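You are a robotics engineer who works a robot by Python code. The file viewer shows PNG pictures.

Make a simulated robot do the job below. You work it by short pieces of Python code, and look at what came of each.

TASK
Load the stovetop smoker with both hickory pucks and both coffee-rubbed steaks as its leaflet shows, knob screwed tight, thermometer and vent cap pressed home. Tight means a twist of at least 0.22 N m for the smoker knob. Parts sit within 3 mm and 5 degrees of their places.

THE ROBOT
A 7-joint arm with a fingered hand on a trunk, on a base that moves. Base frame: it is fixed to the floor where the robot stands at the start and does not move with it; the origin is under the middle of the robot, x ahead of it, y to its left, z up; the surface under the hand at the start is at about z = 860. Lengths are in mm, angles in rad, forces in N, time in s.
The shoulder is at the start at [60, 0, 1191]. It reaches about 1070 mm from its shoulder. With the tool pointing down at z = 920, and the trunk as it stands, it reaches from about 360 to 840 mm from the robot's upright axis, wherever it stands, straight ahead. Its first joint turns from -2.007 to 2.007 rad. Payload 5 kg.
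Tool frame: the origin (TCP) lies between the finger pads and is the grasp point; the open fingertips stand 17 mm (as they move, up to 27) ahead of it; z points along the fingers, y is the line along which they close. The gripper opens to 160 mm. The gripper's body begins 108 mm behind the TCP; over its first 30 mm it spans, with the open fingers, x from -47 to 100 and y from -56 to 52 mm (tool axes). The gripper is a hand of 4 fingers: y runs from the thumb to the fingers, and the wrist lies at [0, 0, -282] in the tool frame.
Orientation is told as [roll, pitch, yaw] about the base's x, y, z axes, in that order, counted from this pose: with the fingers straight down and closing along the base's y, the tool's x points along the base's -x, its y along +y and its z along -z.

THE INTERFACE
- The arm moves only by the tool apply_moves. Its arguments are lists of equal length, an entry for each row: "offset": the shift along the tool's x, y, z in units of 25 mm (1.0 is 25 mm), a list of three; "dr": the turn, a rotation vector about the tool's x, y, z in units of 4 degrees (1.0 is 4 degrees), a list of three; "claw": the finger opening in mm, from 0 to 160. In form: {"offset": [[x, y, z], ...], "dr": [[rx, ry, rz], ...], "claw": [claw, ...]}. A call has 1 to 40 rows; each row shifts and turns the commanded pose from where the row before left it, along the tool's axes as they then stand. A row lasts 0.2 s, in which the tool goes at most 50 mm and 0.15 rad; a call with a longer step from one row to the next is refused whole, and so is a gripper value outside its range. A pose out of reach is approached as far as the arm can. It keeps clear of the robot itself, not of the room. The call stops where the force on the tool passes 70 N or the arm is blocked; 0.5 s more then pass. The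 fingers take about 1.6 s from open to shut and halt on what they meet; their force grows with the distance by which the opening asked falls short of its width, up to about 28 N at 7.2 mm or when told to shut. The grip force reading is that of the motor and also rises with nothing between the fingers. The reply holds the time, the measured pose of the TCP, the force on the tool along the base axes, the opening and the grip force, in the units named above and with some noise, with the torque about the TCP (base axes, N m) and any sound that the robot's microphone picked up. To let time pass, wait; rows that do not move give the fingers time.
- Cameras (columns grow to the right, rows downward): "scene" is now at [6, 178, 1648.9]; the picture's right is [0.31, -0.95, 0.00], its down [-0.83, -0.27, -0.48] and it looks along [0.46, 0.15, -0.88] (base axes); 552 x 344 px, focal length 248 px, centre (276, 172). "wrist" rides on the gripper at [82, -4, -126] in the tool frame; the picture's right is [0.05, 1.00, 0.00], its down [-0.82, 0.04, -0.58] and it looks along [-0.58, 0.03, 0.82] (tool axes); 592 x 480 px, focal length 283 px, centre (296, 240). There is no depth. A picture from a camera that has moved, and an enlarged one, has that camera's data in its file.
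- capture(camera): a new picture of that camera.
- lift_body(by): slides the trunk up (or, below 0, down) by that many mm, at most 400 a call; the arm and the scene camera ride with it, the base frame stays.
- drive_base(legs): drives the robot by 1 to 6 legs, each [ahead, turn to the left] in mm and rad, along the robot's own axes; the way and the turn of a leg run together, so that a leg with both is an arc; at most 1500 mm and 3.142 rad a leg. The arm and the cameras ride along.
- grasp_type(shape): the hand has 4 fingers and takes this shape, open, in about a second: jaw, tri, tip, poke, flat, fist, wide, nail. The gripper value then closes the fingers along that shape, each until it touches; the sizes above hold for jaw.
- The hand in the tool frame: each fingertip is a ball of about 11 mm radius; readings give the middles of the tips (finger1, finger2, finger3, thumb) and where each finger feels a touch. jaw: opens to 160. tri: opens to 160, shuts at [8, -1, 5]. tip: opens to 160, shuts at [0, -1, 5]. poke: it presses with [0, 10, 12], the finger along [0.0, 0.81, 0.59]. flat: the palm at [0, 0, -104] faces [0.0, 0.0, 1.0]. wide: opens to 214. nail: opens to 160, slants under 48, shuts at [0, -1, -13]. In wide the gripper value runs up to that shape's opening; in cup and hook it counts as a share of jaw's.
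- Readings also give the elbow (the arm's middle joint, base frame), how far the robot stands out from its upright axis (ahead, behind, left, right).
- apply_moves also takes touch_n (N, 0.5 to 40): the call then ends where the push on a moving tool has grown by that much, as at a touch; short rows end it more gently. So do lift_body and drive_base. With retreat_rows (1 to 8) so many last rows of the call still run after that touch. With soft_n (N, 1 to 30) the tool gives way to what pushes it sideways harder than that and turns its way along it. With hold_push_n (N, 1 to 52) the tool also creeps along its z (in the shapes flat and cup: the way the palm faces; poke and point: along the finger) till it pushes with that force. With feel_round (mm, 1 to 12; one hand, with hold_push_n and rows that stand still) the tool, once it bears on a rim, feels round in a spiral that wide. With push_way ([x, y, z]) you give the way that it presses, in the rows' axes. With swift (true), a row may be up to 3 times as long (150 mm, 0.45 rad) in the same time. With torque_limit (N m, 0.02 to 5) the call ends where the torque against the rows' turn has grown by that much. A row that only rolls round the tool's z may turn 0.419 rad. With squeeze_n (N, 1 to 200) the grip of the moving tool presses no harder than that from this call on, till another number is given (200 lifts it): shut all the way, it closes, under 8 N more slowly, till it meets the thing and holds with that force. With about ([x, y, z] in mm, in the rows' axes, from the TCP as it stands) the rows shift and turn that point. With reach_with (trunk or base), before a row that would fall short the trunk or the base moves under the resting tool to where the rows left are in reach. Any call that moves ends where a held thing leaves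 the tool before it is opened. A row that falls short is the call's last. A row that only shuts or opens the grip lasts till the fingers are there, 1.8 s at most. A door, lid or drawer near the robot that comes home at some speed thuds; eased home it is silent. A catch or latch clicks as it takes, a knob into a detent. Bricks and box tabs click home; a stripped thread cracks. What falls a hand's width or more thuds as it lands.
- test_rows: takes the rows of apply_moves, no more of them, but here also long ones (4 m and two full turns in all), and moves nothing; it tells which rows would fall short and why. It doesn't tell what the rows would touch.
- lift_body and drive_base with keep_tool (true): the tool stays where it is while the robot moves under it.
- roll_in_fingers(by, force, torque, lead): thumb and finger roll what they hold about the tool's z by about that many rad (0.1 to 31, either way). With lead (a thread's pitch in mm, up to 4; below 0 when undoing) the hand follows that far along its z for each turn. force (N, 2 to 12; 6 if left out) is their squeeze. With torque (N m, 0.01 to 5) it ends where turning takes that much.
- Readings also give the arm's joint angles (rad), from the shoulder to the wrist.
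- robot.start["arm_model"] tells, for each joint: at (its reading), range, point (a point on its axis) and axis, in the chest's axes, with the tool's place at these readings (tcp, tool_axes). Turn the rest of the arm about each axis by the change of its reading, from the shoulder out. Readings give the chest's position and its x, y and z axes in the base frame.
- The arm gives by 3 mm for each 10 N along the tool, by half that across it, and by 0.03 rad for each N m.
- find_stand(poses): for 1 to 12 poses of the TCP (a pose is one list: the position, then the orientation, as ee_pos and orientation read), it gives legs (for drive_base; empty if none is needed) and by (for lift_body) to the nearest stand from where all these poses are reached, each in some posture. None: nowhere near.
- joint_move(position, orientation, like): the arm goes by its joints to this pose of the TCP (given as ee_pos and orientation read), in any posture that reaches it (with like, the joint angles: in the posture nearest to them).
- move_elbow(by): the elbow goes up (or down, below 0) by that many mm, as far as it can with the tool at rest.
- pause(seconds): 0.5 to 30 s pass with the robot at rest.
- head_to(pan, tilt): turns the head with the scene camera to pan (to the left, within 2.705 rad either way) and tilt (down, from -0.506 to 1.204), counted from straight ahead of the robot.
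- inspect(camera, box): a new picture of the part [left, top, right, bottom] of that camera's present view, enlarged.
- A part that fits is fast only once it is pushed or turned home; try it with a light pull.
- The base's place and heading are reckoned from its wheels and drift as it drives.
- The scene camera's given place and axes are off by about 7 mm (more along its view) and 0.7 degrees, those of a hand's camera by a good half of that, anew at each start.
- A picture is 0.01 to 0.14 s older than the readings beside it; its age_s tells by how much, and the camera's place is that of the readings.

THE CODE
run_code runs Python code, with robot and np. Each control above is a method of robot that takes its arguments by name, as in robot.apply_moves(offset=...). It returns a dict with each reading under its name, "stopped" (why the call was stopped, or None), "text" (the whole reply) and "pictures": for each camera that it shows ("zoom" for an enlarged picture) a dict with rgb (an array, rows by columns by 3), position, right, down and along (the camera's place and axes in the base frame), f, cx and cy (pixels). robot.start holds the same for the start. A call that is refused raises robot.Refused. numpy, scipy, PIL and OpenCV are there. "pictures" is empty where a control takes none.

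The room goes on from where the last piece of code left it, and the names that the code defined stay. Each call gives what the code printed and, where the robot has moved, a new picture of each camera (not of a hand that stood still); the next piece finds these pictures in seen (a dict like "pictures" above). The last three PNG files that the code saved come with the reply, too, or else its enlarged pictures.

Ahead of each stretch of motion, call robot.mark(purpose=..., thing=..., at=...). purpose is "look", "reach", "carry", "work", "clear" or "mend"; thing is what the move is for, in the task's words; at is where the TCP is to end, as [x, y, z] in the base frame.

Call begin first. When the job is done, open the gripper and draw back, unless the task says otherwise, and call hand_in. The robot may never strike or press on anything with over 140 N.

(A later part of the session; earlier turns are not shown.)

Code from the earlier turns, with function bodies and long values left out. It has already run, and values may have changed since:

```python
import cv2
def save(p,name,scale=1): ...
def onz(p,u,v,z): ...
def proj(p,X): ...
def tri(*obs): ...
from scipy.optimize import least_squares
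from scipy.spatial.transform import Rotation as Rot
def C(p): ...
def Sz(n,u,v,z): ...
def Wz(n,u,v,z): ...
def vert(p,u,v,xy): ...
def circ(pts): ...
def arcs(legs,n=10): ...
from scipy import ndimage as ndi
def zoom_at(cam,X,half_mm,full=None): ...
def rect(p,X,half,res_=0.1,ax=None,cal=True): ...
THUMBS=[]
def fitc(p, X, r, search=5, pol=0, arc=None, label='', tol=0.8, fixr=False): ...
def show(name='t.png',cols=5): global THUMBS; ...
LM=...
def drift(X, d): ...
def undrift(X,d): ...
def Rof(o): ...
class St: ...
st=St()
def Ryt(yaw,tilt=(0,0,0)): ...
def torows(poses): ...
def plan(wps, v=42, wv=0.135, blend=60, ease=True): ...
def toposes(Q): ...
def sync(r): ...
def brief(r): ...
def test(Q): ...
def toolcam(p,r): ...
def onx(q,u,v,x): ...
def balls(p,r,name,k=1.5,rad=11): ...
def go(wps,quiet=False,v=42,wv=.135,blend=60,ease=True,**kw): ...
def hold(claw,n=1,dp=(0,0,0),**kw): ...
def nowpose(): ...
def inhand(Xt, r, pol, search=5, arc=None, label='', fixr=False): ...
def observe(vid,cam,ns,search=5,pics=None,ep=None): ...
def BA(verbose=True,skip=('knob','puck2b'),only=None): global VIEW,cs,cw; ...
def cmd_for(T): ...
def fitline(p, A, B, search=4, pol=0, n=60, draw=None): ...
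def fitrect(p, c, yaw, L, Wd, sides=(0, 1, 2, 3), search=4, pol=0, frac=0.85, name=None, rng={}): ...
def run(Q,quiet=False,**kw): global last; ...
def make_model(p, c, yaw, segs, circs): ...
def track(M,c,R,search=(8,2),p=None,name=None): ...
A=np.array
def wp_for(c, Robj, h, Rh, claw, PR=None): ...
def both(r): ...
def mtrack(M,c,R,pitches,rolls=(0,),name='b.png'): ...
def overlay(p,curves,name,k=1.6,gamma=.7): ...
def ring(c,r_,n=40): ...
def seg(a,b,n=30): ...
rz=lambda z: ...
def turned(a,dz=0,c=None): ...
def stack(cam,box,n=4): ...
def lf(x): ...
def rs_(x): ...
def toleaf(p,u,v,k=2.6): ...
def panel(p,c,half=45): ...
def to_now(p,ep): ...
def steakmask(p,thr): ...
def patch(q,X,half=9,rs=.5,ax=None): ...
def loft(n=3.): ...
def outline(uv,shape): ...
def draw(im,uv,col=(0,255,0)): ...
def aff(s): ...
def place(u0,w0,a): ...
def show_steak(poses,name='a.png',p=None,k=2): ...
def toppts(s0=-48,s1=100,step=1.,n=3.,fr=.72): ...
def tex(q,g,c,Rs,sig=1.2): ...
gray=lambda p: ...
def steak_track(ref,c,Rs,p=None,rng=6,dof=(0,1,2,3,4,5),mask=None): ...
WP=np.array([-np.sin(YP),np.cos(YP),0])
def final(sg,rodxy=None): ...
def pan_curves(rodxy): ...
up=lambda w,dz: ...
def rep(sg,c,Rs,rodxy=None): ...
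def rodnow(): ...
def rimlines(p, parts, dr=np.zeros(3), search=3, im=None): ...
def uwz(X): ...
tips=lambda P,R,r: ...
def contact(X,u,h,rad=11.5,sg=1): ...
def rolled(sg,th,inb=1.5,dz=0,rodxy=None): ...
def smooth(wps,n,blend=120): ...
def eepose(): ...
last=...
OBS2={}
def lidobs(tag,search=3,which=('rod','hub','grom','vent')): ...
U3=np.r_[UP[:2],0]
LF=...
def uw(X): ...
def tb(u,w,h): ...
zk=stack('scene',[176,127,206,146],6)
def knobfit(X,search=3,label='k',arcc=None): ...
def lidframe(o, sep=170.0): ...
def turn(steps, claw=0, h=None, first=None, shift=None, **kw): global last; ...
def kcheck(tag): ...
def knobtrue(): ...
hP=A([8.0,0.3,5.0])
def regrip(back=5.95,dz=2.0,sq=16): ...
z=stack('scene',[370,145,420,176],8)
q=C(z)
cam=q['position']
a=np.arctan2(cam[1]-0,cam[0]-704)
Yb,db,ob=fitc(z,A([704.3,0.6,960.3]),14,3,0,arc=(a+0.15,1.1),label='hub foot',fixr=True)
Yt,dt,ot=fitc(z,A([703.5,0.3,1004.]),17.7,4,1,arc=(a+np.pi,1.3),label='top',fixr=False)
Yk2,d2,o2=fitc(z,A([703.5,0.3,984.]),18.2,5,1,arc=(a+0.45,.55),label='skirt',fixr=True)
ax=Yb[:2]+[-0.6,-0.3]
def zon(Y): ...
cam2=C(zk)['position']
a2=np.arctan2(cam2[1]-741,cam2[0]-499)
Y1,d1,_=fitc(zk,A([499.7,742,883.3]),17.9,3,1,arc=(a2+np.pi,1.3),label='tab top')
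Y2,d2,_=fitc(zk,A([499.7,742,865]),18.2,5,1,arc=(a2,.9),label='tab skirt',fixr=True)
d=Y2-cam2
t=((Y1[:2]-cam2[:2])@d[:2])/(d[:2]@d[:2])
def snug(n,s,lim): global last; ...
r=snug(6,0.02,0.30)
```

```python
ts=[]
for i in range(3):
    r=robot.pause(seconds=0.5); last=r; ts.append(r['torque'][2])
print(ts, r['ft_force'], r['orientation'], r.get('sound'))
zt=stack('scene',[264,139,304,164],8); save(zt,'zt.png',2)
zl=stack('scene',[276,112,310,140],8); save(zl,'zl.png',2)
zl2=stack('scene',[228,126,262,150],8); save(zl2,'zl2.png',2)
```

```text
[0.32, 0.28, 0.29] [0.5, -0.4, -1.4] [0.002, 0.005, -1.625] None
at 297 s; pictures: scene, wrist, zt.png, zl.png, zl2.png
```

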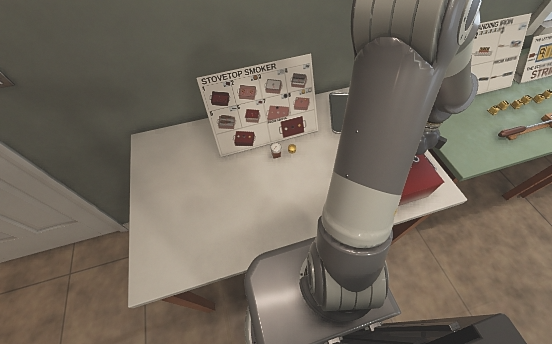

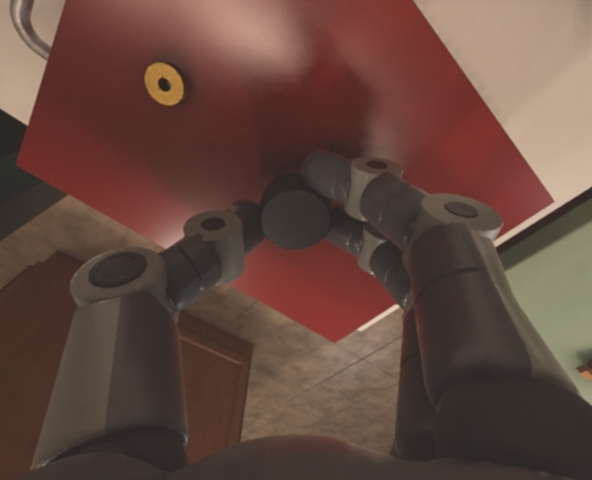

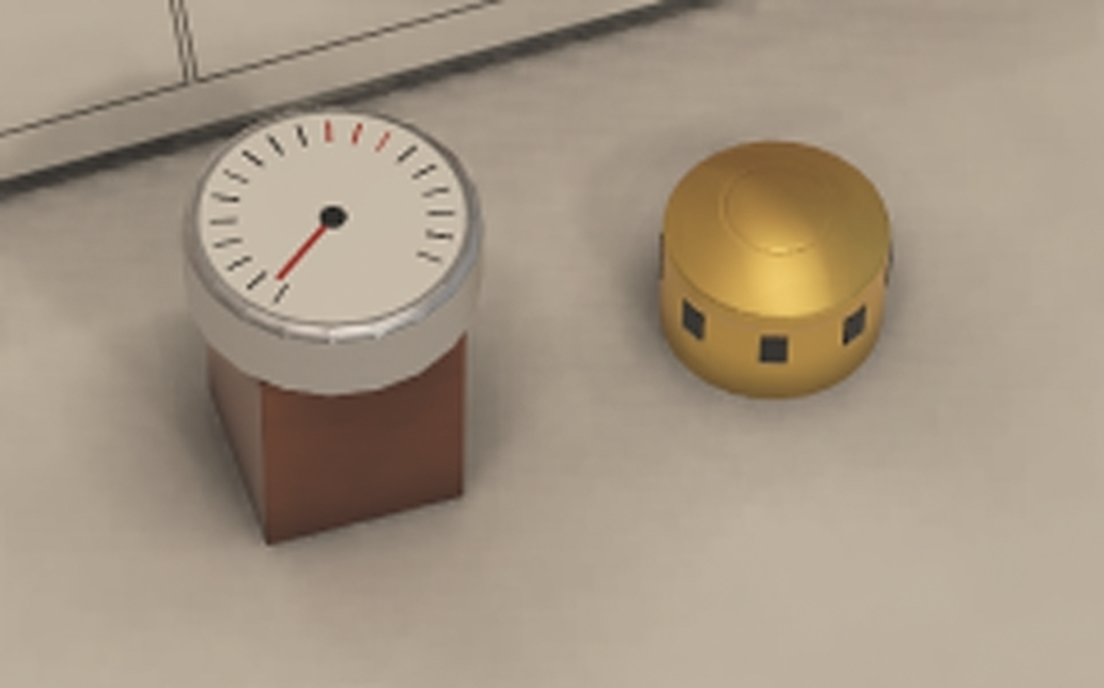

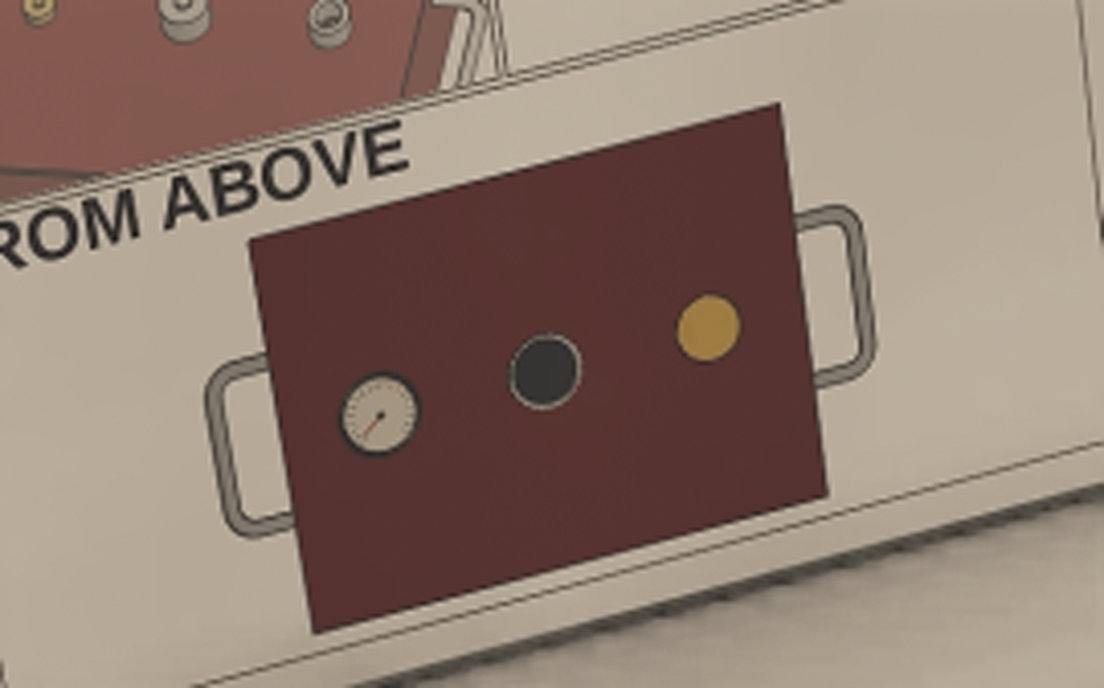

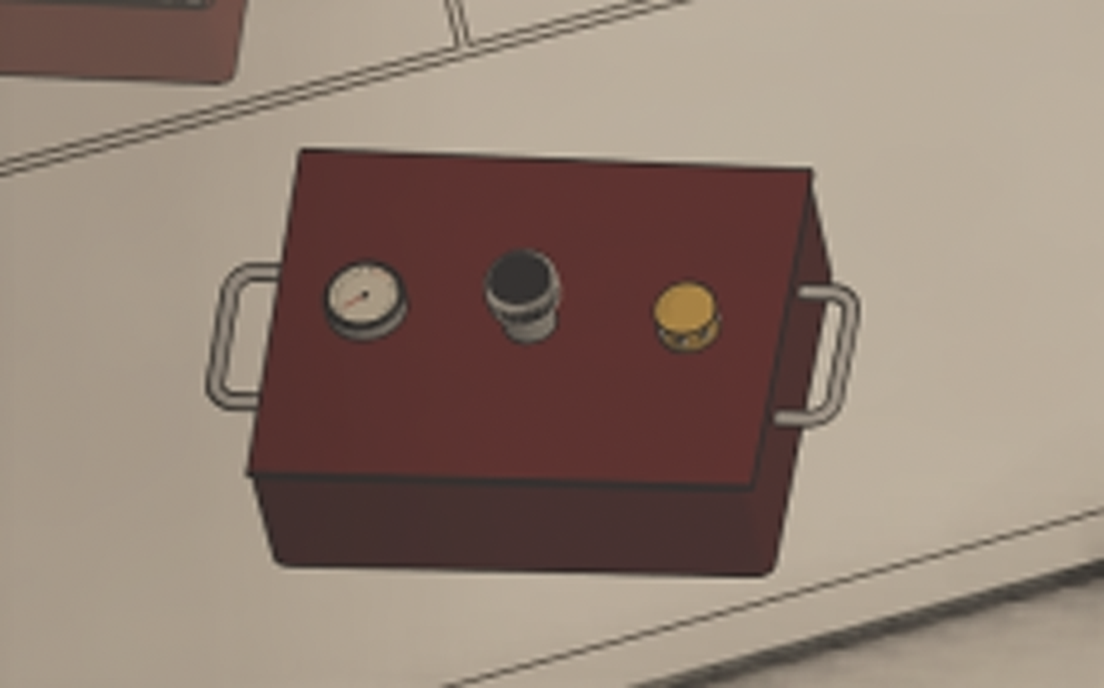

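```python
q=C(zt); cam=q['position']; THUMBS.clear()
TH=LM['therm'][0]; a=np.arctan2(cam[1]-TH[1],cam[0]-TH[0])
Yc,dc,oc=fitc(zt,TH,1.8,2,1,label='dot'); print('dot',Yc,dc)
def zon(Y,ax):
    d=Y-cam; t=((ax-cam[:2])@d[:2])/(d[:2]@d[:2]); X=cam+t*d; return X,X[:2]-ax
Yf,df,of=fitc(zt,TH-[0,0,1],17.8,2,-1,label='face'); print('face',Yf,df,zon(Yf,Yc[:2]))
Yb,db,ob=fitc(zt,np.r_[TH[:2],897],20,4,-1,arc=(a,0.8),label='bottom',fixr=True); print('bottom',Yb,db,zon(Yb,Yc[:2]))
for nm,(u,v) in {'blk FL foot':(267,545),'blk FR foot':(463,495),'blk BL foot':(207,387)}.items(): print(nm,uw(onz(q,u/2,v/2,858.5)))
print('therm',uw(TH))
n0,n1=onz(q,333/2,216/2,910.5),onz(q,278/2,279/2,910.5); print('needle base angle',np.degrees(np.arctan2(*(n1-n0)[1::-1])),'in pan frame',np.degrees(np.arctan2(*(n1-n0)[1::-1]))+41.25)
H=cv2.getPerspectiveTransform(np.float32([[249,239],[780,103],[828,495],[314,634]]),np.float32([[-137,102],[137,102],[137,-102],[-137,-102]]))
pp=cv2.perspectiveTransform(np.float32([[[381,415],[363.5,438],[546,371],[709,328]]]),H)[0]; print(pp,np.degrees(np.arctan2(*(pp[1]-pp[0])[::-1])))
Xc=onz(q,775/2,305/2,858.5); a2=np.arctan2(cam[1]-Xc[1],cam[0]-Xc[0])
Yq,dq,oq=fitc(zt,Xc,16,4,0,arc=(a2,1.3),label='cap foot'); print('cap foot',Yq,dq,uw(Yq))
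Xe=onz(q,776/2,231/2,878); Ye,de,oe=fitc(zt,Xe,16,3,0,label='cap edge'); print('cap edge',Ye,de,zon(Ye,Yq[:2]))
Xe=onz(q,776/2,210/2,883); Ye2,de,oe2=fitc(zt,Xe,7.8,2,0,arc=(a2,1.3),label='cap top'); print('cap top',Ye2,de,zon(Ye2,Yq[:2]))
show('t.png')
```

```text
dot [613.94 398.24 911.33] 3.7401465441395447
face [614.71 398.79 910.33] 36.99402325504382 (array([613.91, 398.28, 911.5 ]), array([-0.03,  0.04]))
bottom [613.99 398.28 897.  ] 40.000604426224825 (array([613.94, 398.25, 897.09]), array([-0.01,  0.01]))
blk FL foot [198.9 -70.9  -0. ]
blk FR foot [228.4 -70.8   0. ]
blk BL foot [198.6 -41.1   0. ]
therm [213.6 -56.7  52.8]
needle base angle 177.1527812915683 in pan frame 218.4027812915683
[[-85.96  -0.76]
 [-96.47  -9.9 ]
 [  0.15  -0.49]
 [ 86.16  -0.46]] -138.99261
cap foot [668.16 356.78 858.5 ] 33.04925136113582 [281.7 -52.2   0. ]
cap edge [668.03 356.65 878.  ] 32.34034294802385 (array([668.19, 356.73, 877.78]), array([ 0.02, -0.05]))
cap top [666.6  356.27 883.  ] 15.863854362767198 (array([668.05, 357.  , 880.98]), array([-0.11,  0.22]))
at 297 s; pictures: t.png
```

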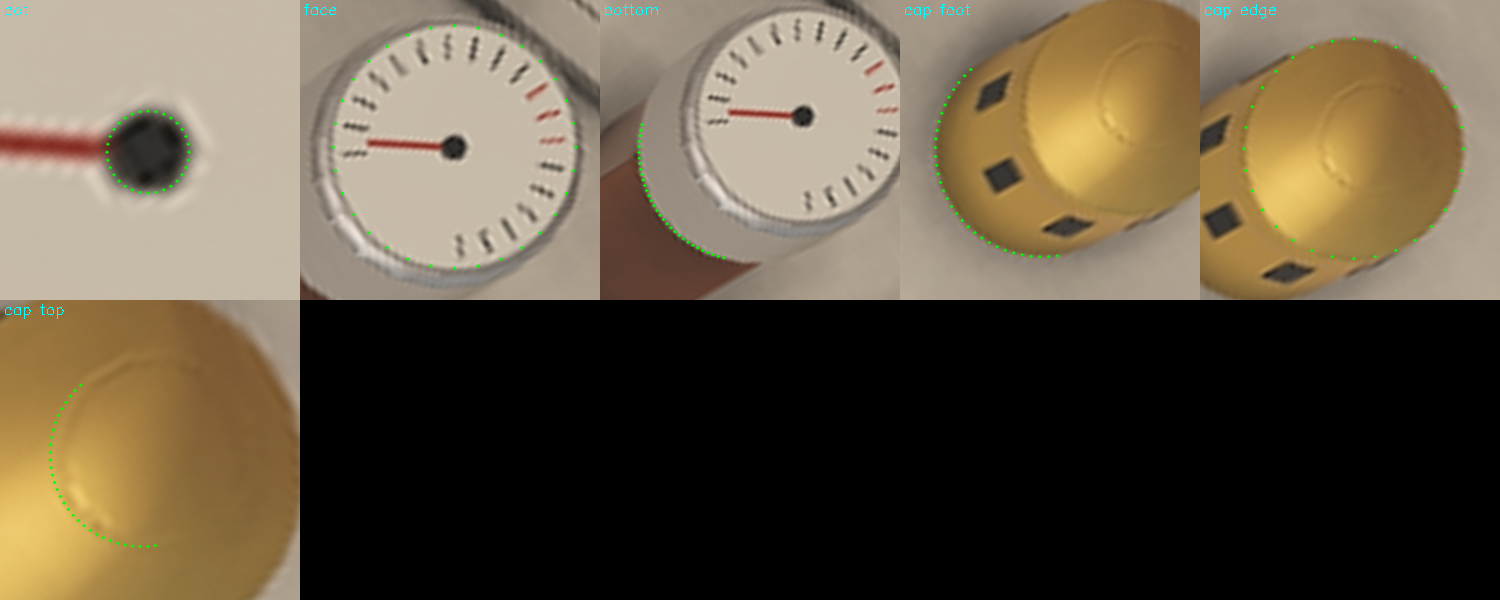

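```python
print(st.yaw)
sync(last); st.yaw=(st.yaw+np.pi)%(2*np.pi)-np.pi
robot.mark(purpose='clear',thing='smoker knob',at=[700,-5,1045])
r=hold(54,1,quiet=True); print(r['grip_width'],r['torque'])
yt=np.radians(-190); tT=A([-0.03,0,0]); hT=A([7.5,0.3,0.])
Rt=Ryt(yt,tT); Tt=np.r_[TH[:2],910.6]-Rt@hT
p0=st.p.copy(); y0=st.yaw
r=go([(p0+[0,0,40],y0,58)],v=25,quiet=True)
robot.mark(purpose='reach',thing='thermometer',at=np.round(Tt,1).tolist())
Wt=[([690,60,1062],y0+(yt-y0)*0.2,62,[0,0,0]),([615,330,1020],yt,60,tT),(Tt+[1.2,1.0,70],yt,58,tT),(Tt+[1.2,1.0,34],yt,58,tT)]
Q=plan(Wt,blend=80); test(Q); r=run(Q)
```

```text
-1.6230000000000002
55.3 [0.0, 0.0, 0.02]
17 every row is in reach
fingertips at the last pose, as now bent (base frame): [[633.0, 357.0, 939.0], [603.0, 363.0, 940.0], [559.0, 286.0, 964.0], [618.0, 442.0, 939.0]]
time: 303.6
ee_pos: [609.3, 400.2, 943.6]
orientation: [0.037, -0.001, 2.958]
ft_force: [-0.2, -0.3, -0.4]
torque: [0.03, 0.01, -0.01]
grip_width: 58.4
finger_force: 0.0
fingertips: [[30.0, 40.1, 6.9], [-0.7, 39.8, 5.8], [-30.1, 123.9, -15.3], [0.0, -41.8, 3.9]]
joint angles: [-0.709, 0.82, -0.977, 1.871, 0.511, 1.112, 1.648]
joints allow a turn about the tool's z of: [2.269, -5.934]
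meas-cmd [ 1.41 -0.73 -0.99] [-0.38  0.13 -0.52] stopped None
at 304 s; pictures: scene, wrist
```

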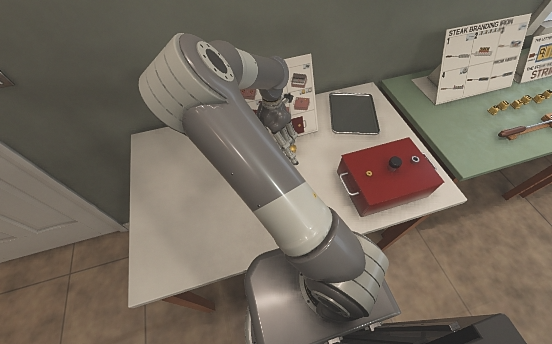

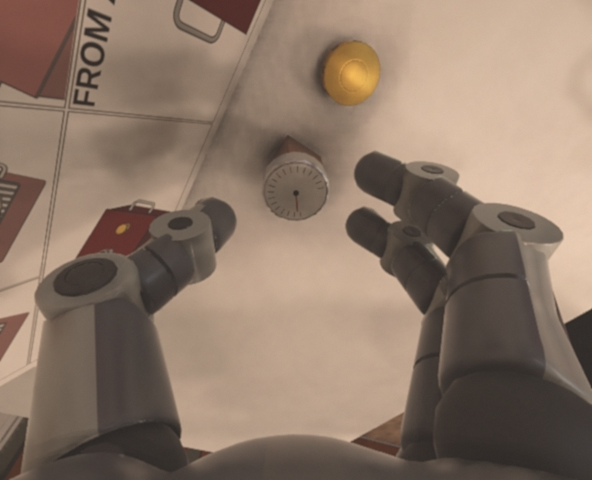

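```python
THUMBS.clear()
P,R=nowpose(); full=robot.capture(camera='wrist')['pictures']['wrist']
pz=zoom_at('wrist',TH,26,full)
Yd,dd,od=fitc(pz,TH,1.85,4,1,label='dot'); print('dot',Yd,dd,R.T@(Yd-P),'P',P)
Yf,df,of2=fitc(pz,Yd,18.3,2,-1,label='face'); print('face',Yf,df)
print('tri',tri(oc,od))
CAP=A([668.1,356.7,877.8])
Ye,de,oe3=fitc(zoom_at('wrist',CAP,24,full),CAP,16.2,4,0,label='cap'); print('cap',Ye,de,tri(oe,oe3))
zs=stack('scene',[356,146,430,192],4); save(zs,'zs.png',2)
fs=robot.capture(camera='scene')['pictures']['scene']
for n in ('grom','vent'):
    X,r_,pol=LF[n]; Y,d,o_=fitc(zoom_at('scene',X,20,fs),X,r_,3,pol,label=n); print(n,Y,d,tri(o_,OBS2['c'][n][2],OBS2['a'][n][2]))
save(pz,'z.png',2); show('t.png')
```

```text
dot [613.8  398.83 911.33] 3.809938368847334 [ 6.16  2.12 32.23] P [608.36 403.14 943.47]
face [613.68 399.06 911.33] 37.202084485991
tri (array([618.83, 393.14, 914.42]), [8.31, 8.31])
cap [668.09 357.05 877.8 ] 33.24429961664343 (array([672.72, 351.73, 876.26]), [8.55, 8.55])
grom [640.21  56.25 968.7 ] 18.01883517898612 (array([641.72,  52.2 , 975.05]), [5.81, 1.06, 6.65])
vent [768.66 -55.27 976.6 ] 24.02568450183923 (array([769.05, -58.42, 979.45]), [7.72, 2.08, 5.87])
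at 304 s; pictures: zs.png, z.png, t.png
```

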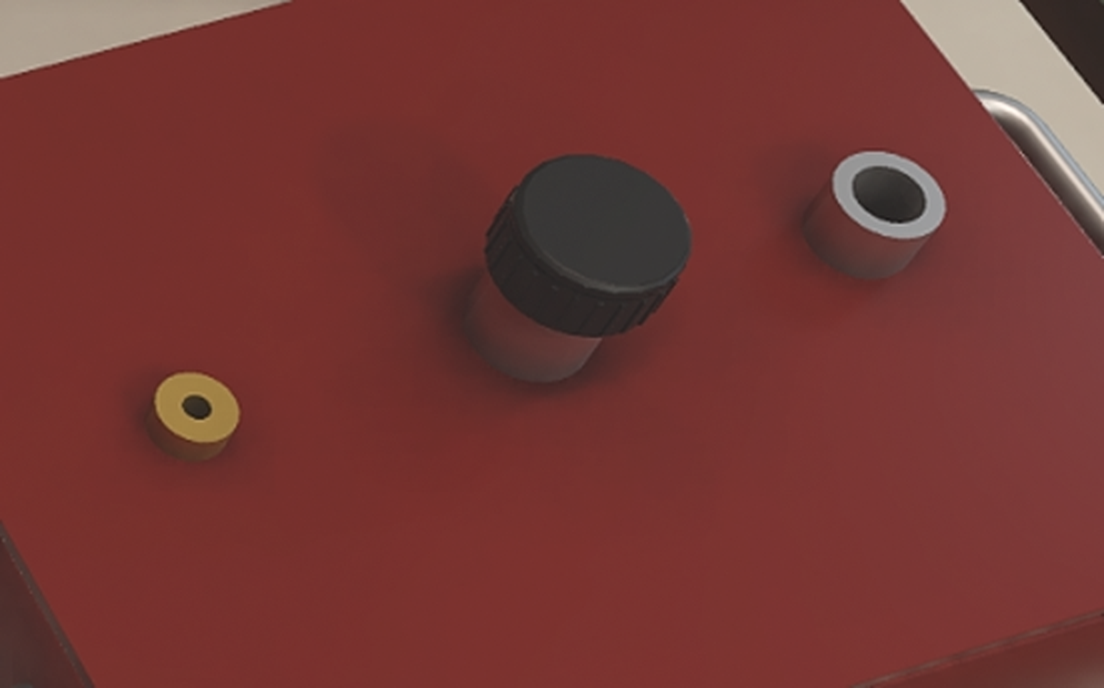

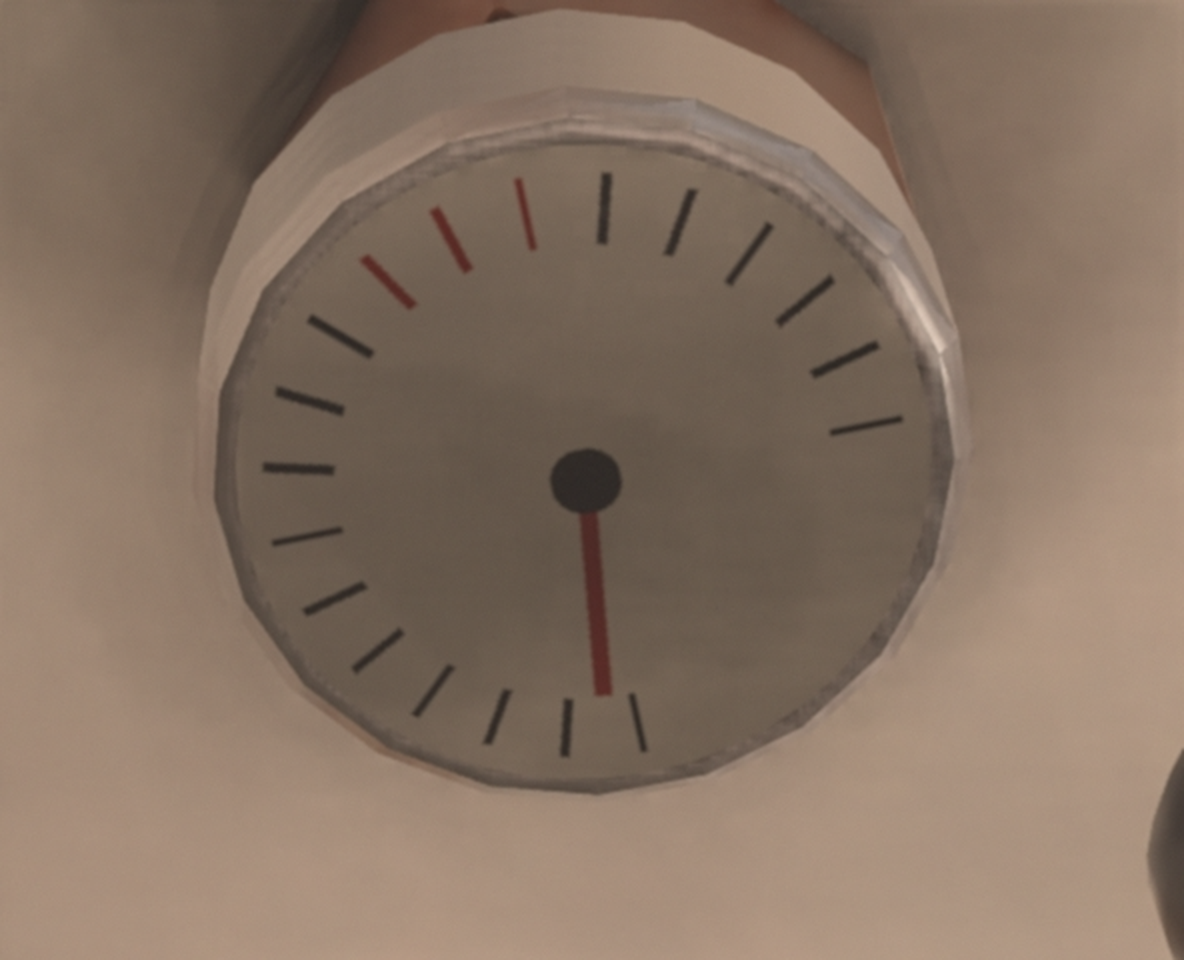

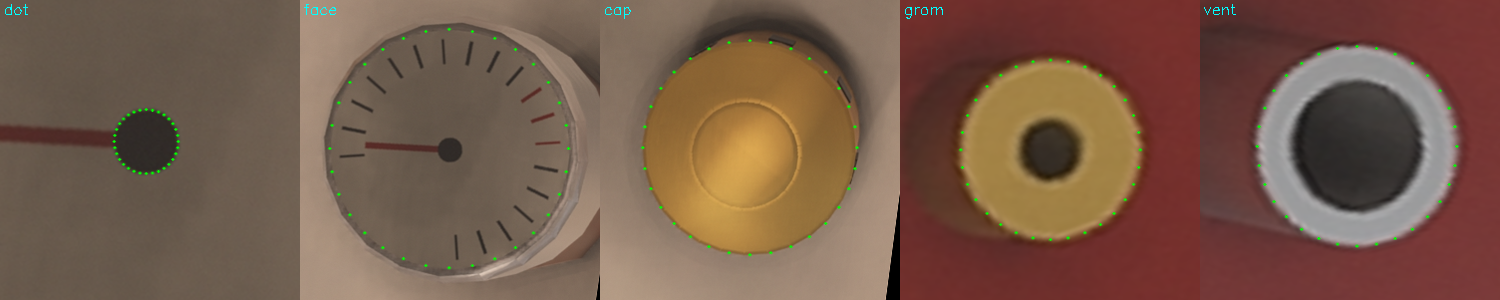

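```python
def ticks(X,cam='wrist',n=3):
    ps_=[zoom_at(cam,X,23) for i in range(n)]; p=dict(ps_[0]); p['rgb']=np.mean([q['rgb'] for q in ps_],0).round().astype(np.uint8)
    Y,d,o=fitc(p,X,1.9,4,1,label='dot'); rs=0.08
    im,n_=rect(p,Y,20,rs); g=im[...,1].astype(float); bg=cv2.medianBlur(im[...,1],41).astype(float); dk=np.clip((bg-g)/np.maximum(bg,1),0,1)
    yy,xx=np.mgrid[:g.shape[0],:g.shape[1]]; rr=np.hypot(xx-n_,yy-n_)*rs
    lab,N=ndi.label((dk>.18)&(rr>12.3)&(rr<17.6)); pts=[]
    for i in range(1,N+1):
        m=lab==i; ar=m.sum()*rs*rs
        if ar<0.6 or ar>4: continue
        rad=rr[m]
        if rad.max()-rad.min()<2.8 or rad.max()-rad.min()>4.4: continue
        m=ndi.binary_dilation(m,iterations=2); w=dk*m; pts.append(Y+[((xx*w).sum()/w.sum()-n_)*rs,-((yy*w).sum()/w.sum()-n_)*rs,0])
    return Y,np.array(pts),C(p),im
Y0,T0,q0,im=ticks(Yd); d=T0-Y0
print(Y0,len(T0)); an=np.degrees(np.arctan2(d[:,1],d[:,0])); i=np.argsort(an); print(np.round(an[i],1),np.round(np.hypot(d[i,0],d[i,1]),2))
P,R=nowpose(); Tt=Y0-R@A([7.5,0.3,-0.7]); c=cmd_for(Tt); print(Tt,c-st.p)
r=go([(c,yt,52,tT)],v=14,touch_n=6)
P,R=nowpose(); THUMBS.clear(); Y1,T1,q1,im=ticks(Y0); print(Y1,R.T@(Y1-P))
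```

```text
[613.82 398.84 911.33] 19
[-176.5  -86.2  -71.   -56.1  -41.1  -26.1  -11.1    4.    19.1   34.    48.8   63.8   78.7   93.7  108.8  123.6  138.5  153.4  168.3] [15.27 15.19 15.19 15.2  15.22 15.24 15.28 15.28 15.27 15.28 15.31 15.3  15.34 15.35 15.33 15.31 15.3  15.28 15.28]
[606.5  400.48 910.62] [ -1.86  -2.66 -32.85]
time: 305.3
ee_pos: [610.4, 398.0, 912.7]
orientation: [0.037, -0.001, 2.958]
ft_force: [0.8, 0.2, 0.1]
torque: [0.02, 0.0, 0.01]
grip_width: 53.7
finger_force: 0.3
fingertips: [[29.8, 36.5, 5.4], [-0.2, 37.9, 6.0], [-30.5, 125.6, -15.0], [0.3, -38.6, 4.2]]
joint angles: [-0.679, 0.866, -0.932, 1.885, 0.585, 1.051, 1.625]
joints allow a turn about the tool's z of: [2.094, -5.934]
meas-cmd [ 4.37 -0.27  0.96] [-0.38  0.13 -0.52] stopped None
[616.15 399.32 911.33] [ 6.09 -0.15 -1.07]
at 305 s; pictures: scene, wrist, 1157_zoom.png, 1159_zoom.png, 1161_zoom.png
```

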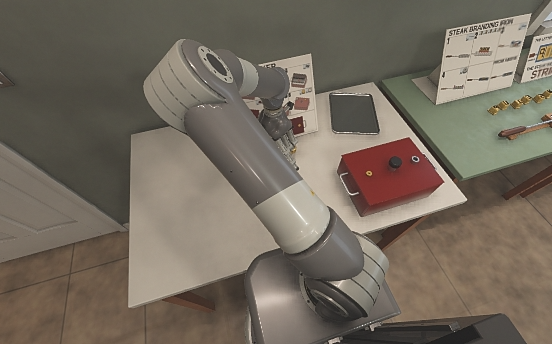

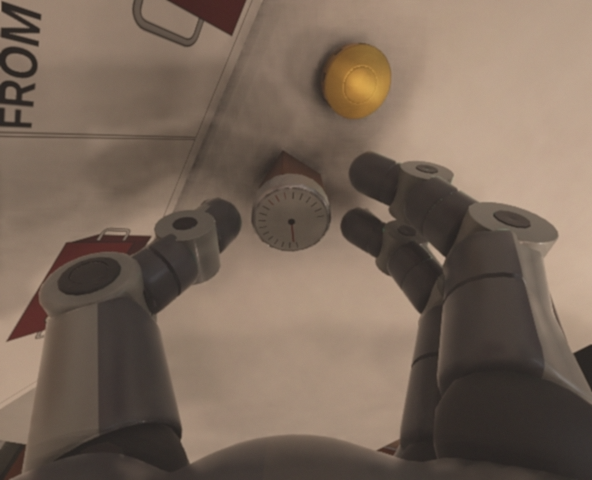

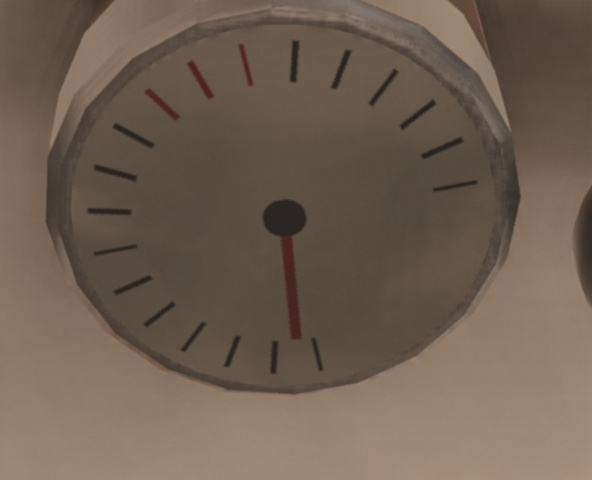

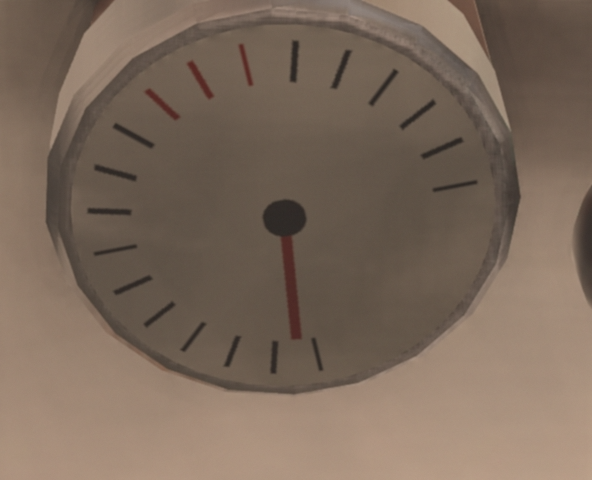

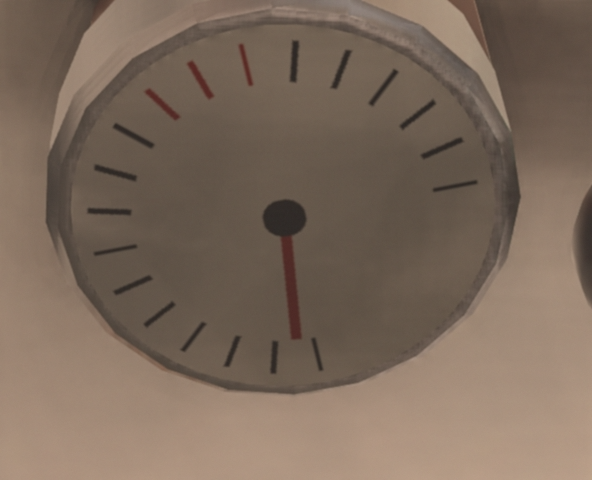

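```python
def dialpose(X,yaw0=0.0,verbose=True):
    # pose of the dial face (origin: face centre, axes: as it stood in its block)
    P,R=nowpose(); Y,T,q,im=ticks(X); d=T-Y; an=np.degrees(np.arctan2(d[:,1],d[:,0]))-yaw0
    m=np.angle(np.exp(1j*np.radians((an-3.8)*24)).mean(),deg=True)/24
    k=np.round((an-3.8-m)/15); M=np.c_[15.27*np.cos(np.radians(3.8+15*k)),15.27*np.sin(np.radians(3.8+15*k)),0*k]
    uv=proj(q,T)
    f=lambda x:(proj(q,x[:3]+M@Rot.from_rotvec(x[3:]).as_matrix().T)-uv).ravel()
    s=least_squares(f,np.r_[Y,0,0,np.radians(yaw0+m)],x_scale=[1,1,1,.02,.02,.02],loss='soft_l1',f_scale=.3)
    c=s.x[:3]; Ro=Rot.from_rotvec(s.x[3:]).as_matrix(); h=R.T@(c-P)
    if verbose: print('dial',c,'rot',np.degrees(s.x[3:]),'n',len(T),'rms',round(np.sqrt((s.fun**2).mean()),2),'in hand',h,'P',P)
    return c,Ro,h,R.T@Ro
THUMBS.clear()
c0,R0_,h0,Rh0=dialpose(Y1)
d=st.R@A([h0[0]-7.5,h0[1]-0.2,0]); d[2]=np.clip(-(h0[2]+0.7)*1.0,-1,1)*1.0; print(d)
Q=np.array([np.r_[st.p+d,yt,47,tT]]+[np.r_[st.p+d,yt,0,tT]]*8)
r=run(Q,squeeze_n=18)
c1,R1_,h1,Rh1=dialpose(Y1); show('t.png')
```

```text
dial [615.28 399.49 909.9 ] rot [-0.02  0.03 -0.09] n 19 rms 0.21 in hand [ 5.2  -0.2   0.35] P [610.13 400.25 910.25]
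[-2.19  0.79 -1.  ]
time: 308.0
ee_pos: [607.2, 399.1, 911.7]
orientation: [0.033, 0.002, 2.959]
ft_force: [0.0, 0.3, -0.3]
mean force: [0.01, -0.04, 0.06]
torque: [-0.01, 0.02, -0.02]
grip_width: 30.5
finger_force: 12.5
fingertips: [[30.4, 18.8, 6.5], [-0.5, 27.5, 6.1], [-30.2, 102.5, 2.5], [-0.2, -29.2, 3.7]]
touch: [[23.6, 12.5, 6.5], [2.2, 20.1, 5.6], -, [3.1, -19.1, 4.4]]
joint angles: [-0.684, 0.864, -0.932, 1.89, 0.588, 1.045, 1.628]
joints allow a turn about the tool's z of: [2.094, -5.934]
meas-cmd [3.36 0.04 0.96] [-0.19 -0.08 -0.46] stopped None
dial [612.97 397.73 911.35] rot [ 0.86 -0.64  2.44] n 19 rms 0.21 in hand [ 8.25  0.85 -0.95] P [605.01 400.03 910.37]
at 308 s; pictures: scene, wrist, t.png
```

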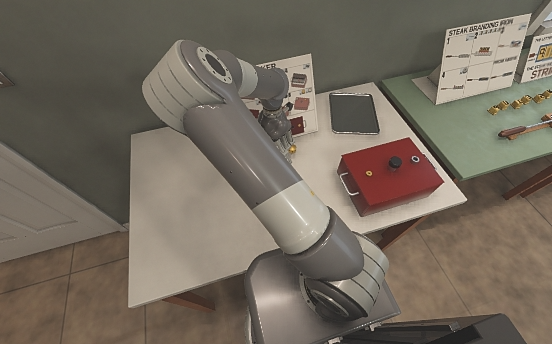

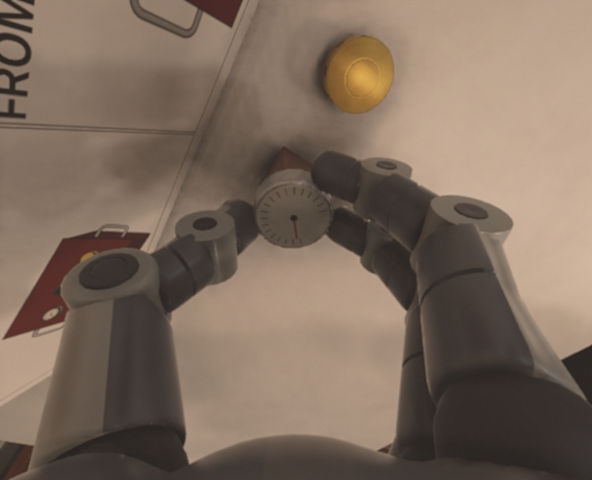

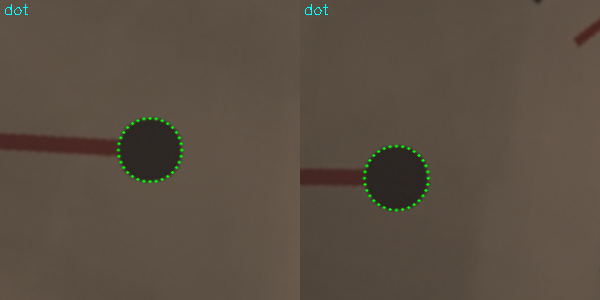

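```python
GR=A([640.1,56.4,968.7])
robot.mark(purpose='carry',thing='thermometer',at=[632,57,982])
p0=st.p.copy()
r=go([(p0+[-0.3,-0.5,30],yt,0,tT),(p0+[-1,-3,62],yt,0,tT)],v=14,blend=10)
THUMBS.clear(); P,R=nowpose()
c1,R1_,h1,Rh1=dialpose(P+R@h1,yaw0=2)
```

```text
time: 309.9
ee_pos: [605.7, 395.4, 974.5]
orientation: [0.033, 0.002, 2.959]
ft_force: [-0.7, -0.2, 0.1]
torque: [0.0, 0.03, -0.02]
grip_width: 30.5
finger_force: 13.1
fingertips: [[30.4, 18.8, 6.5], [-0.5, 27.5, 6.1], [-30.1, 98.8, 5.2], [-0.2, -29.2, 3.7]]
touch: [[23.6, 13.7, 5.6], [1.2, 19.6, 4.9], -, [3.2, -18.6, 3.8]]
joint angles: [-0.749, 0.773, -1.033, 1.885, 0.459, 1.157, 1.646]
joints allow a turn about the tool's z of: [2.618, -5.76]
meas-cmd [ 2.86 -0.66  1.76] [-0.19 -0.08 -0.46] stopped None
dial [613.78 394.37 972.26] rot [ 0.95 -0.7   2.38] n 19 rms 0.21 in hand [ 8.25  0.85 -0.95] P [605.81 396.68 971.28]
at 310 s; pictures: scene, wrist, 1183_zoom.png, 1185_zoom.png, 1187_zoom.png
```

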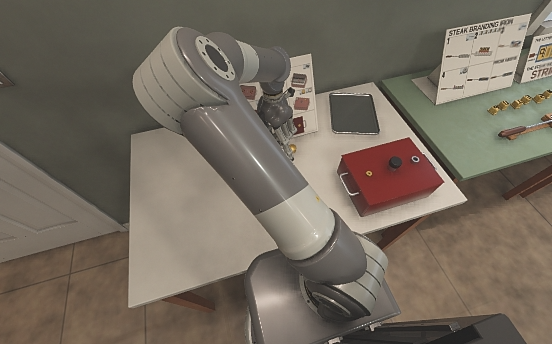

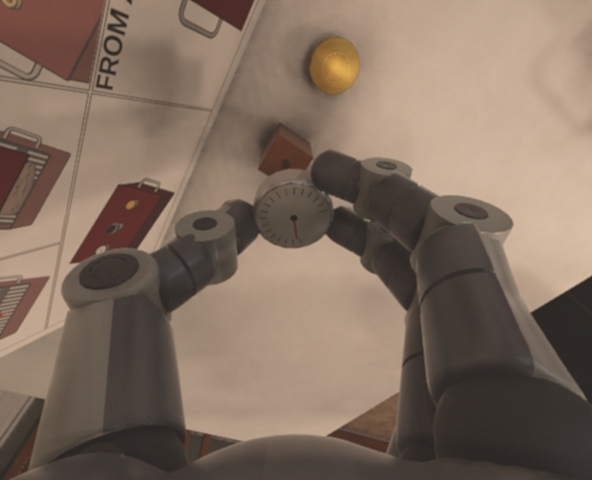

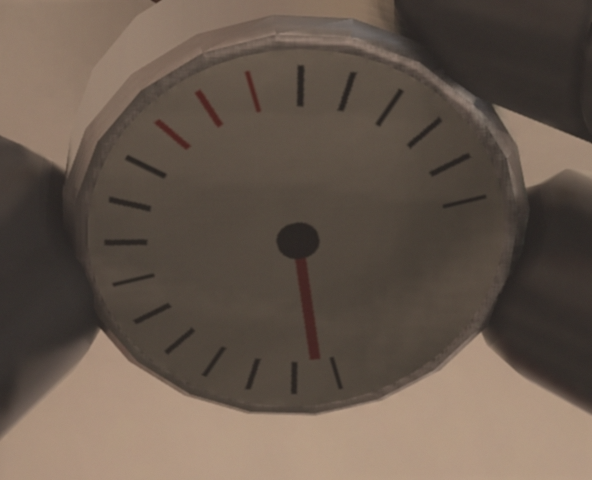

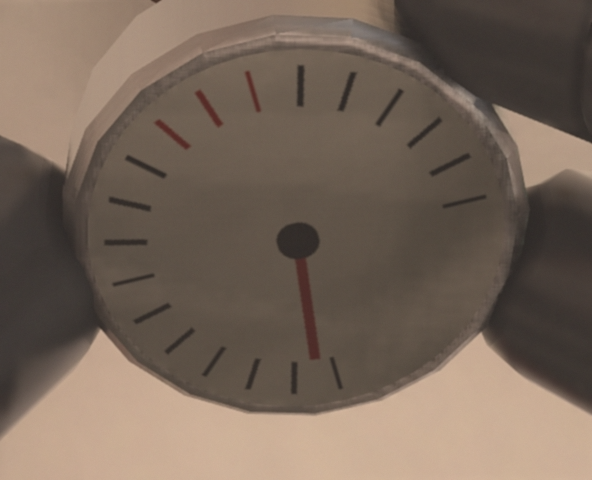

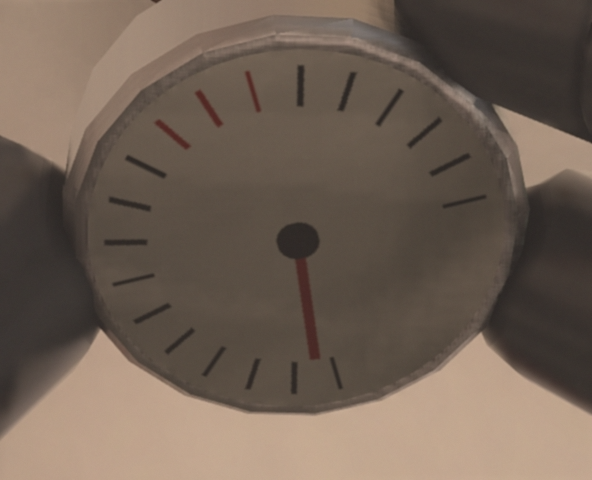

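```python
RT=Rot.from_euler('z',0.2,degrees=True).as_matrix()
w=wp_for(np.r_[GR[:2],1042],RT,h1,Rh1,0); print(w)
wmid=(A([608,320,1040]),w[1],0,w[3])
Q=plan([wmid,up(w,22),w],blend=70); test(Q); r=run(Q)
THUMBS.clear(); P,R=nowpose()
c1,R1_,h1,Rh1=dialpose(P+R@h1,yaw0=0)
o=lidobs('i',which=('grom',)); show('t.png')
z=stack('scene',[350,146,400,177+10],4); save(z,'z.png',2)
```

```text
(array([ 629.24,   58.38, 1042.53]), np.float64(-3.354277295547974), 0, array([-0.05, -0.01, -0.  ]))
11 every row is in reach
fingertips at the last pose, as now bent (base frame): [[654.0, 35.0, 1038.0], [623.0, 31.0, 1039.0], [578.0, -31.0, 1044.0], [635.0, 87.0, 1038.0]]
time: 312.6
ee_pos: [629.0, 59.1, 1041.1]
orientation: [0.048, -0.012, 2.92]
ft_force: [-0.5, 0.6, -0.3]
torque: [0.0, 0.05, -0.03]
grip_width: 30.0
finger_force: 13.0
fingertips: [[30.4, 18.8, 6.5], [-0.5, 27.5, 6.1], [-29.6, 94.0, 5.6], [-0.2, -29.2, 3.7]]
touch: [[24.4, 12.0, 5.4], [2.3, 20.6, 5.0], -, [2.8, -19.1, 4.6]]
joint angles: [-0.487, 0.356, -1.36, 2.257, 0.129, 1.018, 1.237]
joints allow a turn about the tool's z of: [3.491, -4.538]
meas-cmd [-0.24  0.72 -1.43] [ 0.08  0.17 -0.51] stopped None
dial [ 636.22   56.68 1039.42] rot [-0.56  1.11  0.3 ] n 19 rms 0.22 in hand [ 8.53  0.6  -1.07] P [ 628.01   59.1  1038.42]
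grom [641.27  56.27 968.7 ] [1.12 0.04 0.  ] 17.96
at 313 s; pictures: scene, wrist, t.png, z.png
```

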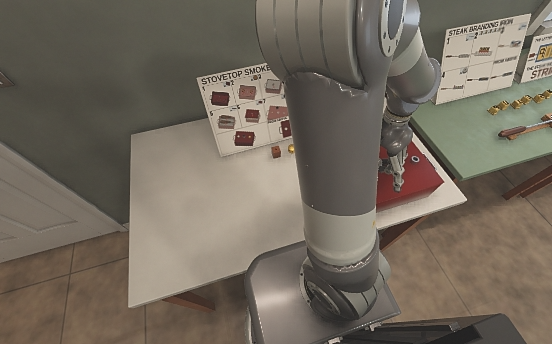

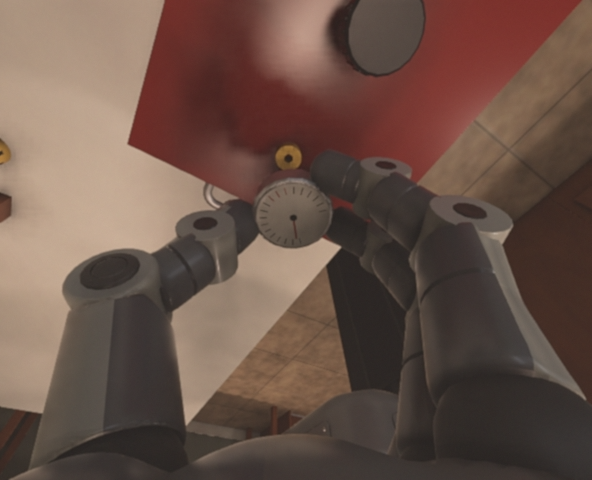

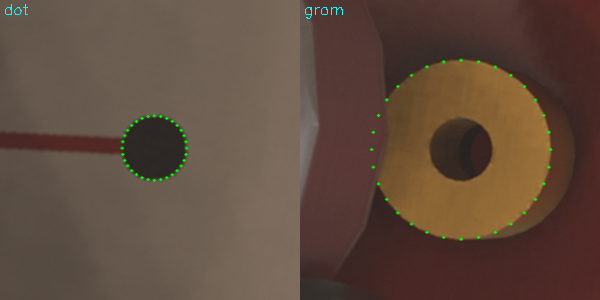

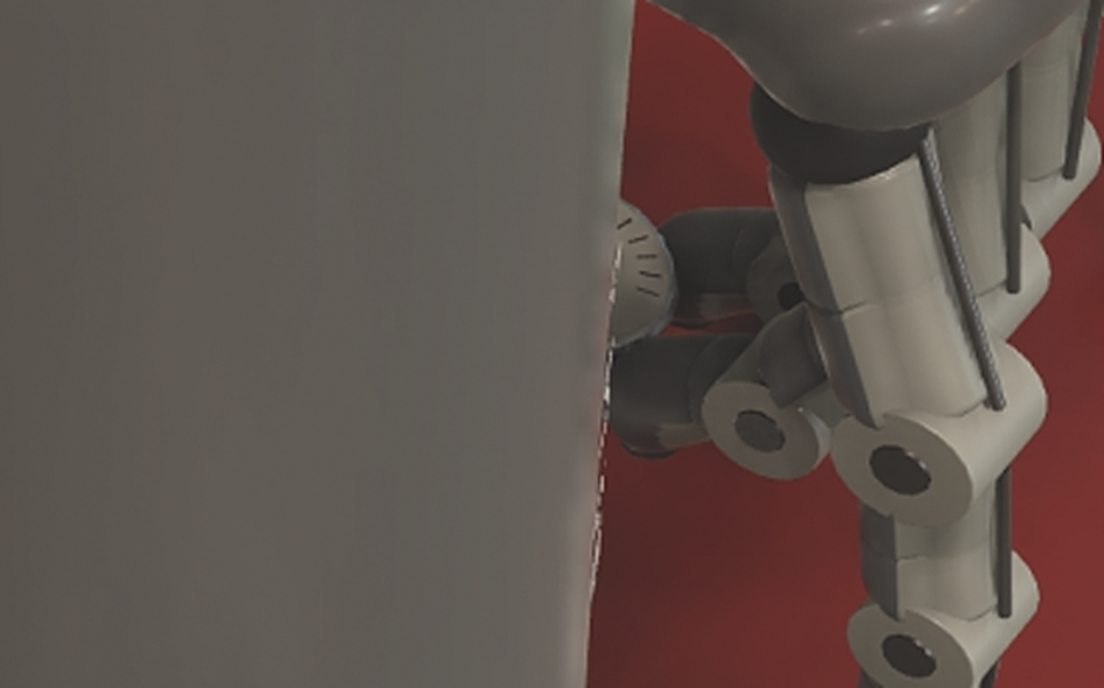

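```python
W3=np.r_[WP[:2],0]
def corner(su,sw,z=960.3,half=22):
    X=np.r_[704.3,0.6,z]+su*137*U3+sw*102*W3
    p=zoom_at('wrist',X,half+3); q=C(p); f=p['rgb'].astype(float); red=ndi.gaussian_filter((f[...,0]-f[...,1])/(f[...,0]+1),1.0); gr=ndi.gaussian_filter(f[...,1],1.0)
    ts=np.arange(-7,7.01,.05); out=[]
    for (n_,t_) in ((su*U3,-sw*W3),(sw*W3,-su*U3)):
        e=[]
        for s in np.arange(8,20,1.0):
            uv=proj(q,X+s*t_+ts[:,None]*n_)-.5; v=ndi.map_coordinates(gr,uv.T[::-1],order=1,mode='nearest'); g=ndi.gaussian_filter1d(np.gradient(v),3); e.append(ts[g.argmax()])
        out.append(np.median(e))
    return X+out[0]*su*U3+out[1]*sw*W3,q['position']
K0,cam0=corner(-1,1); G0=o['grom'][0]; print(K0,G0,np.linalg.norm((K0-G0)[:2]))
def gromnow():
    X=LF['grom'][0]; P,R=nowpose(); a=np.arctan2(R[1,0],R[0,0])
    Y,d,_=fitc(zoom_at('wrist',X,16),X,9,3,-1,arc=(a-0.05,0.9),label='grom',fixr=True); K,cam=corner(-1,1)
    k=np.linalg.norm((K0-G0)[:2])/np.linalg.norm((K-Y)[:2]); Y2=cam+(Y-cam)*k; print('grom',Y,'corr',Y2,'via corner',cam+(K-cam)*k+(G0-K0)); return Y2
w=wp_for(np.r_[G0[:2]+[-0.1,0],1022.5],RT,h1,Rh1,0); print(w,w[0]-st.p)
r=go([up(w,7),w],v=10,blend=6,touch_n=3)
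THUMBS.clear(); P,R=nowpose()
c1,R1_,h1,Rh1=dialpose(P+R@h1,yaw0=0); G=gromnow(); show('t.png')
for L in (44,50): print('tip',L,c1-R1_[:,2]*L-G)
```

```text
[669.15 164.5  960.3 ] [641.27  56.27 968.7 ] 111.76227769426758
(array([ 634.23,   57.99, 1025.48]), np.float64(-3.3560188995181037), 0, array([-0.04,  0.01,  0.  ])) [  4.98  -0.38 -17.06]
time: 313.9
ee_pos: [634.1, 58.5, 1026.0]
orientation: [0.036, 0.003, 2.919]
ft_force: [-0.1, 0.7, 0.0]
torque: [-0.04, 0.0, 0.01]
grip_width: 30.0
finger_force: 12.7
fingertips: [[30.4, 18.8, 6.5], [-0.5, 27.5, 6.1], [-29.6, 94.0, 5.6], [-0.2, -29.2, 3.7]]
touch: [[23.5, 12.2, 5.9], [2.7, 20.2, 5.6], -, [3.0, -18.8, 4.8]]
joint angles: [-0.419, 0.379, -1.295, 2.269, 0.201, 0.96, 1.206]
joints allow a turn about the tool's z of: [3.491, -4.538]
meas-cmd [-0.13  0.51  0.52] [ 0.01  0.29 -0.47] stopped None
dial [ 640.61   56.22 1026.02] rot [-0.08  0.27  0.39] n 19 rms 0.21 in hand [ 8.52  0.59 -1.04] P [ 632.42   58.63 1024.93]
grom [639.44  55.49 968.7 ] corr [640.18  55.4  970.49] via corner [639.98  55.45 970.58]
tip 44 [ 0.22  0.76 11.52]
tip 50 [0.19 0.75 5.52]
at 314 s; pictures: scene, wrist, t.png
```

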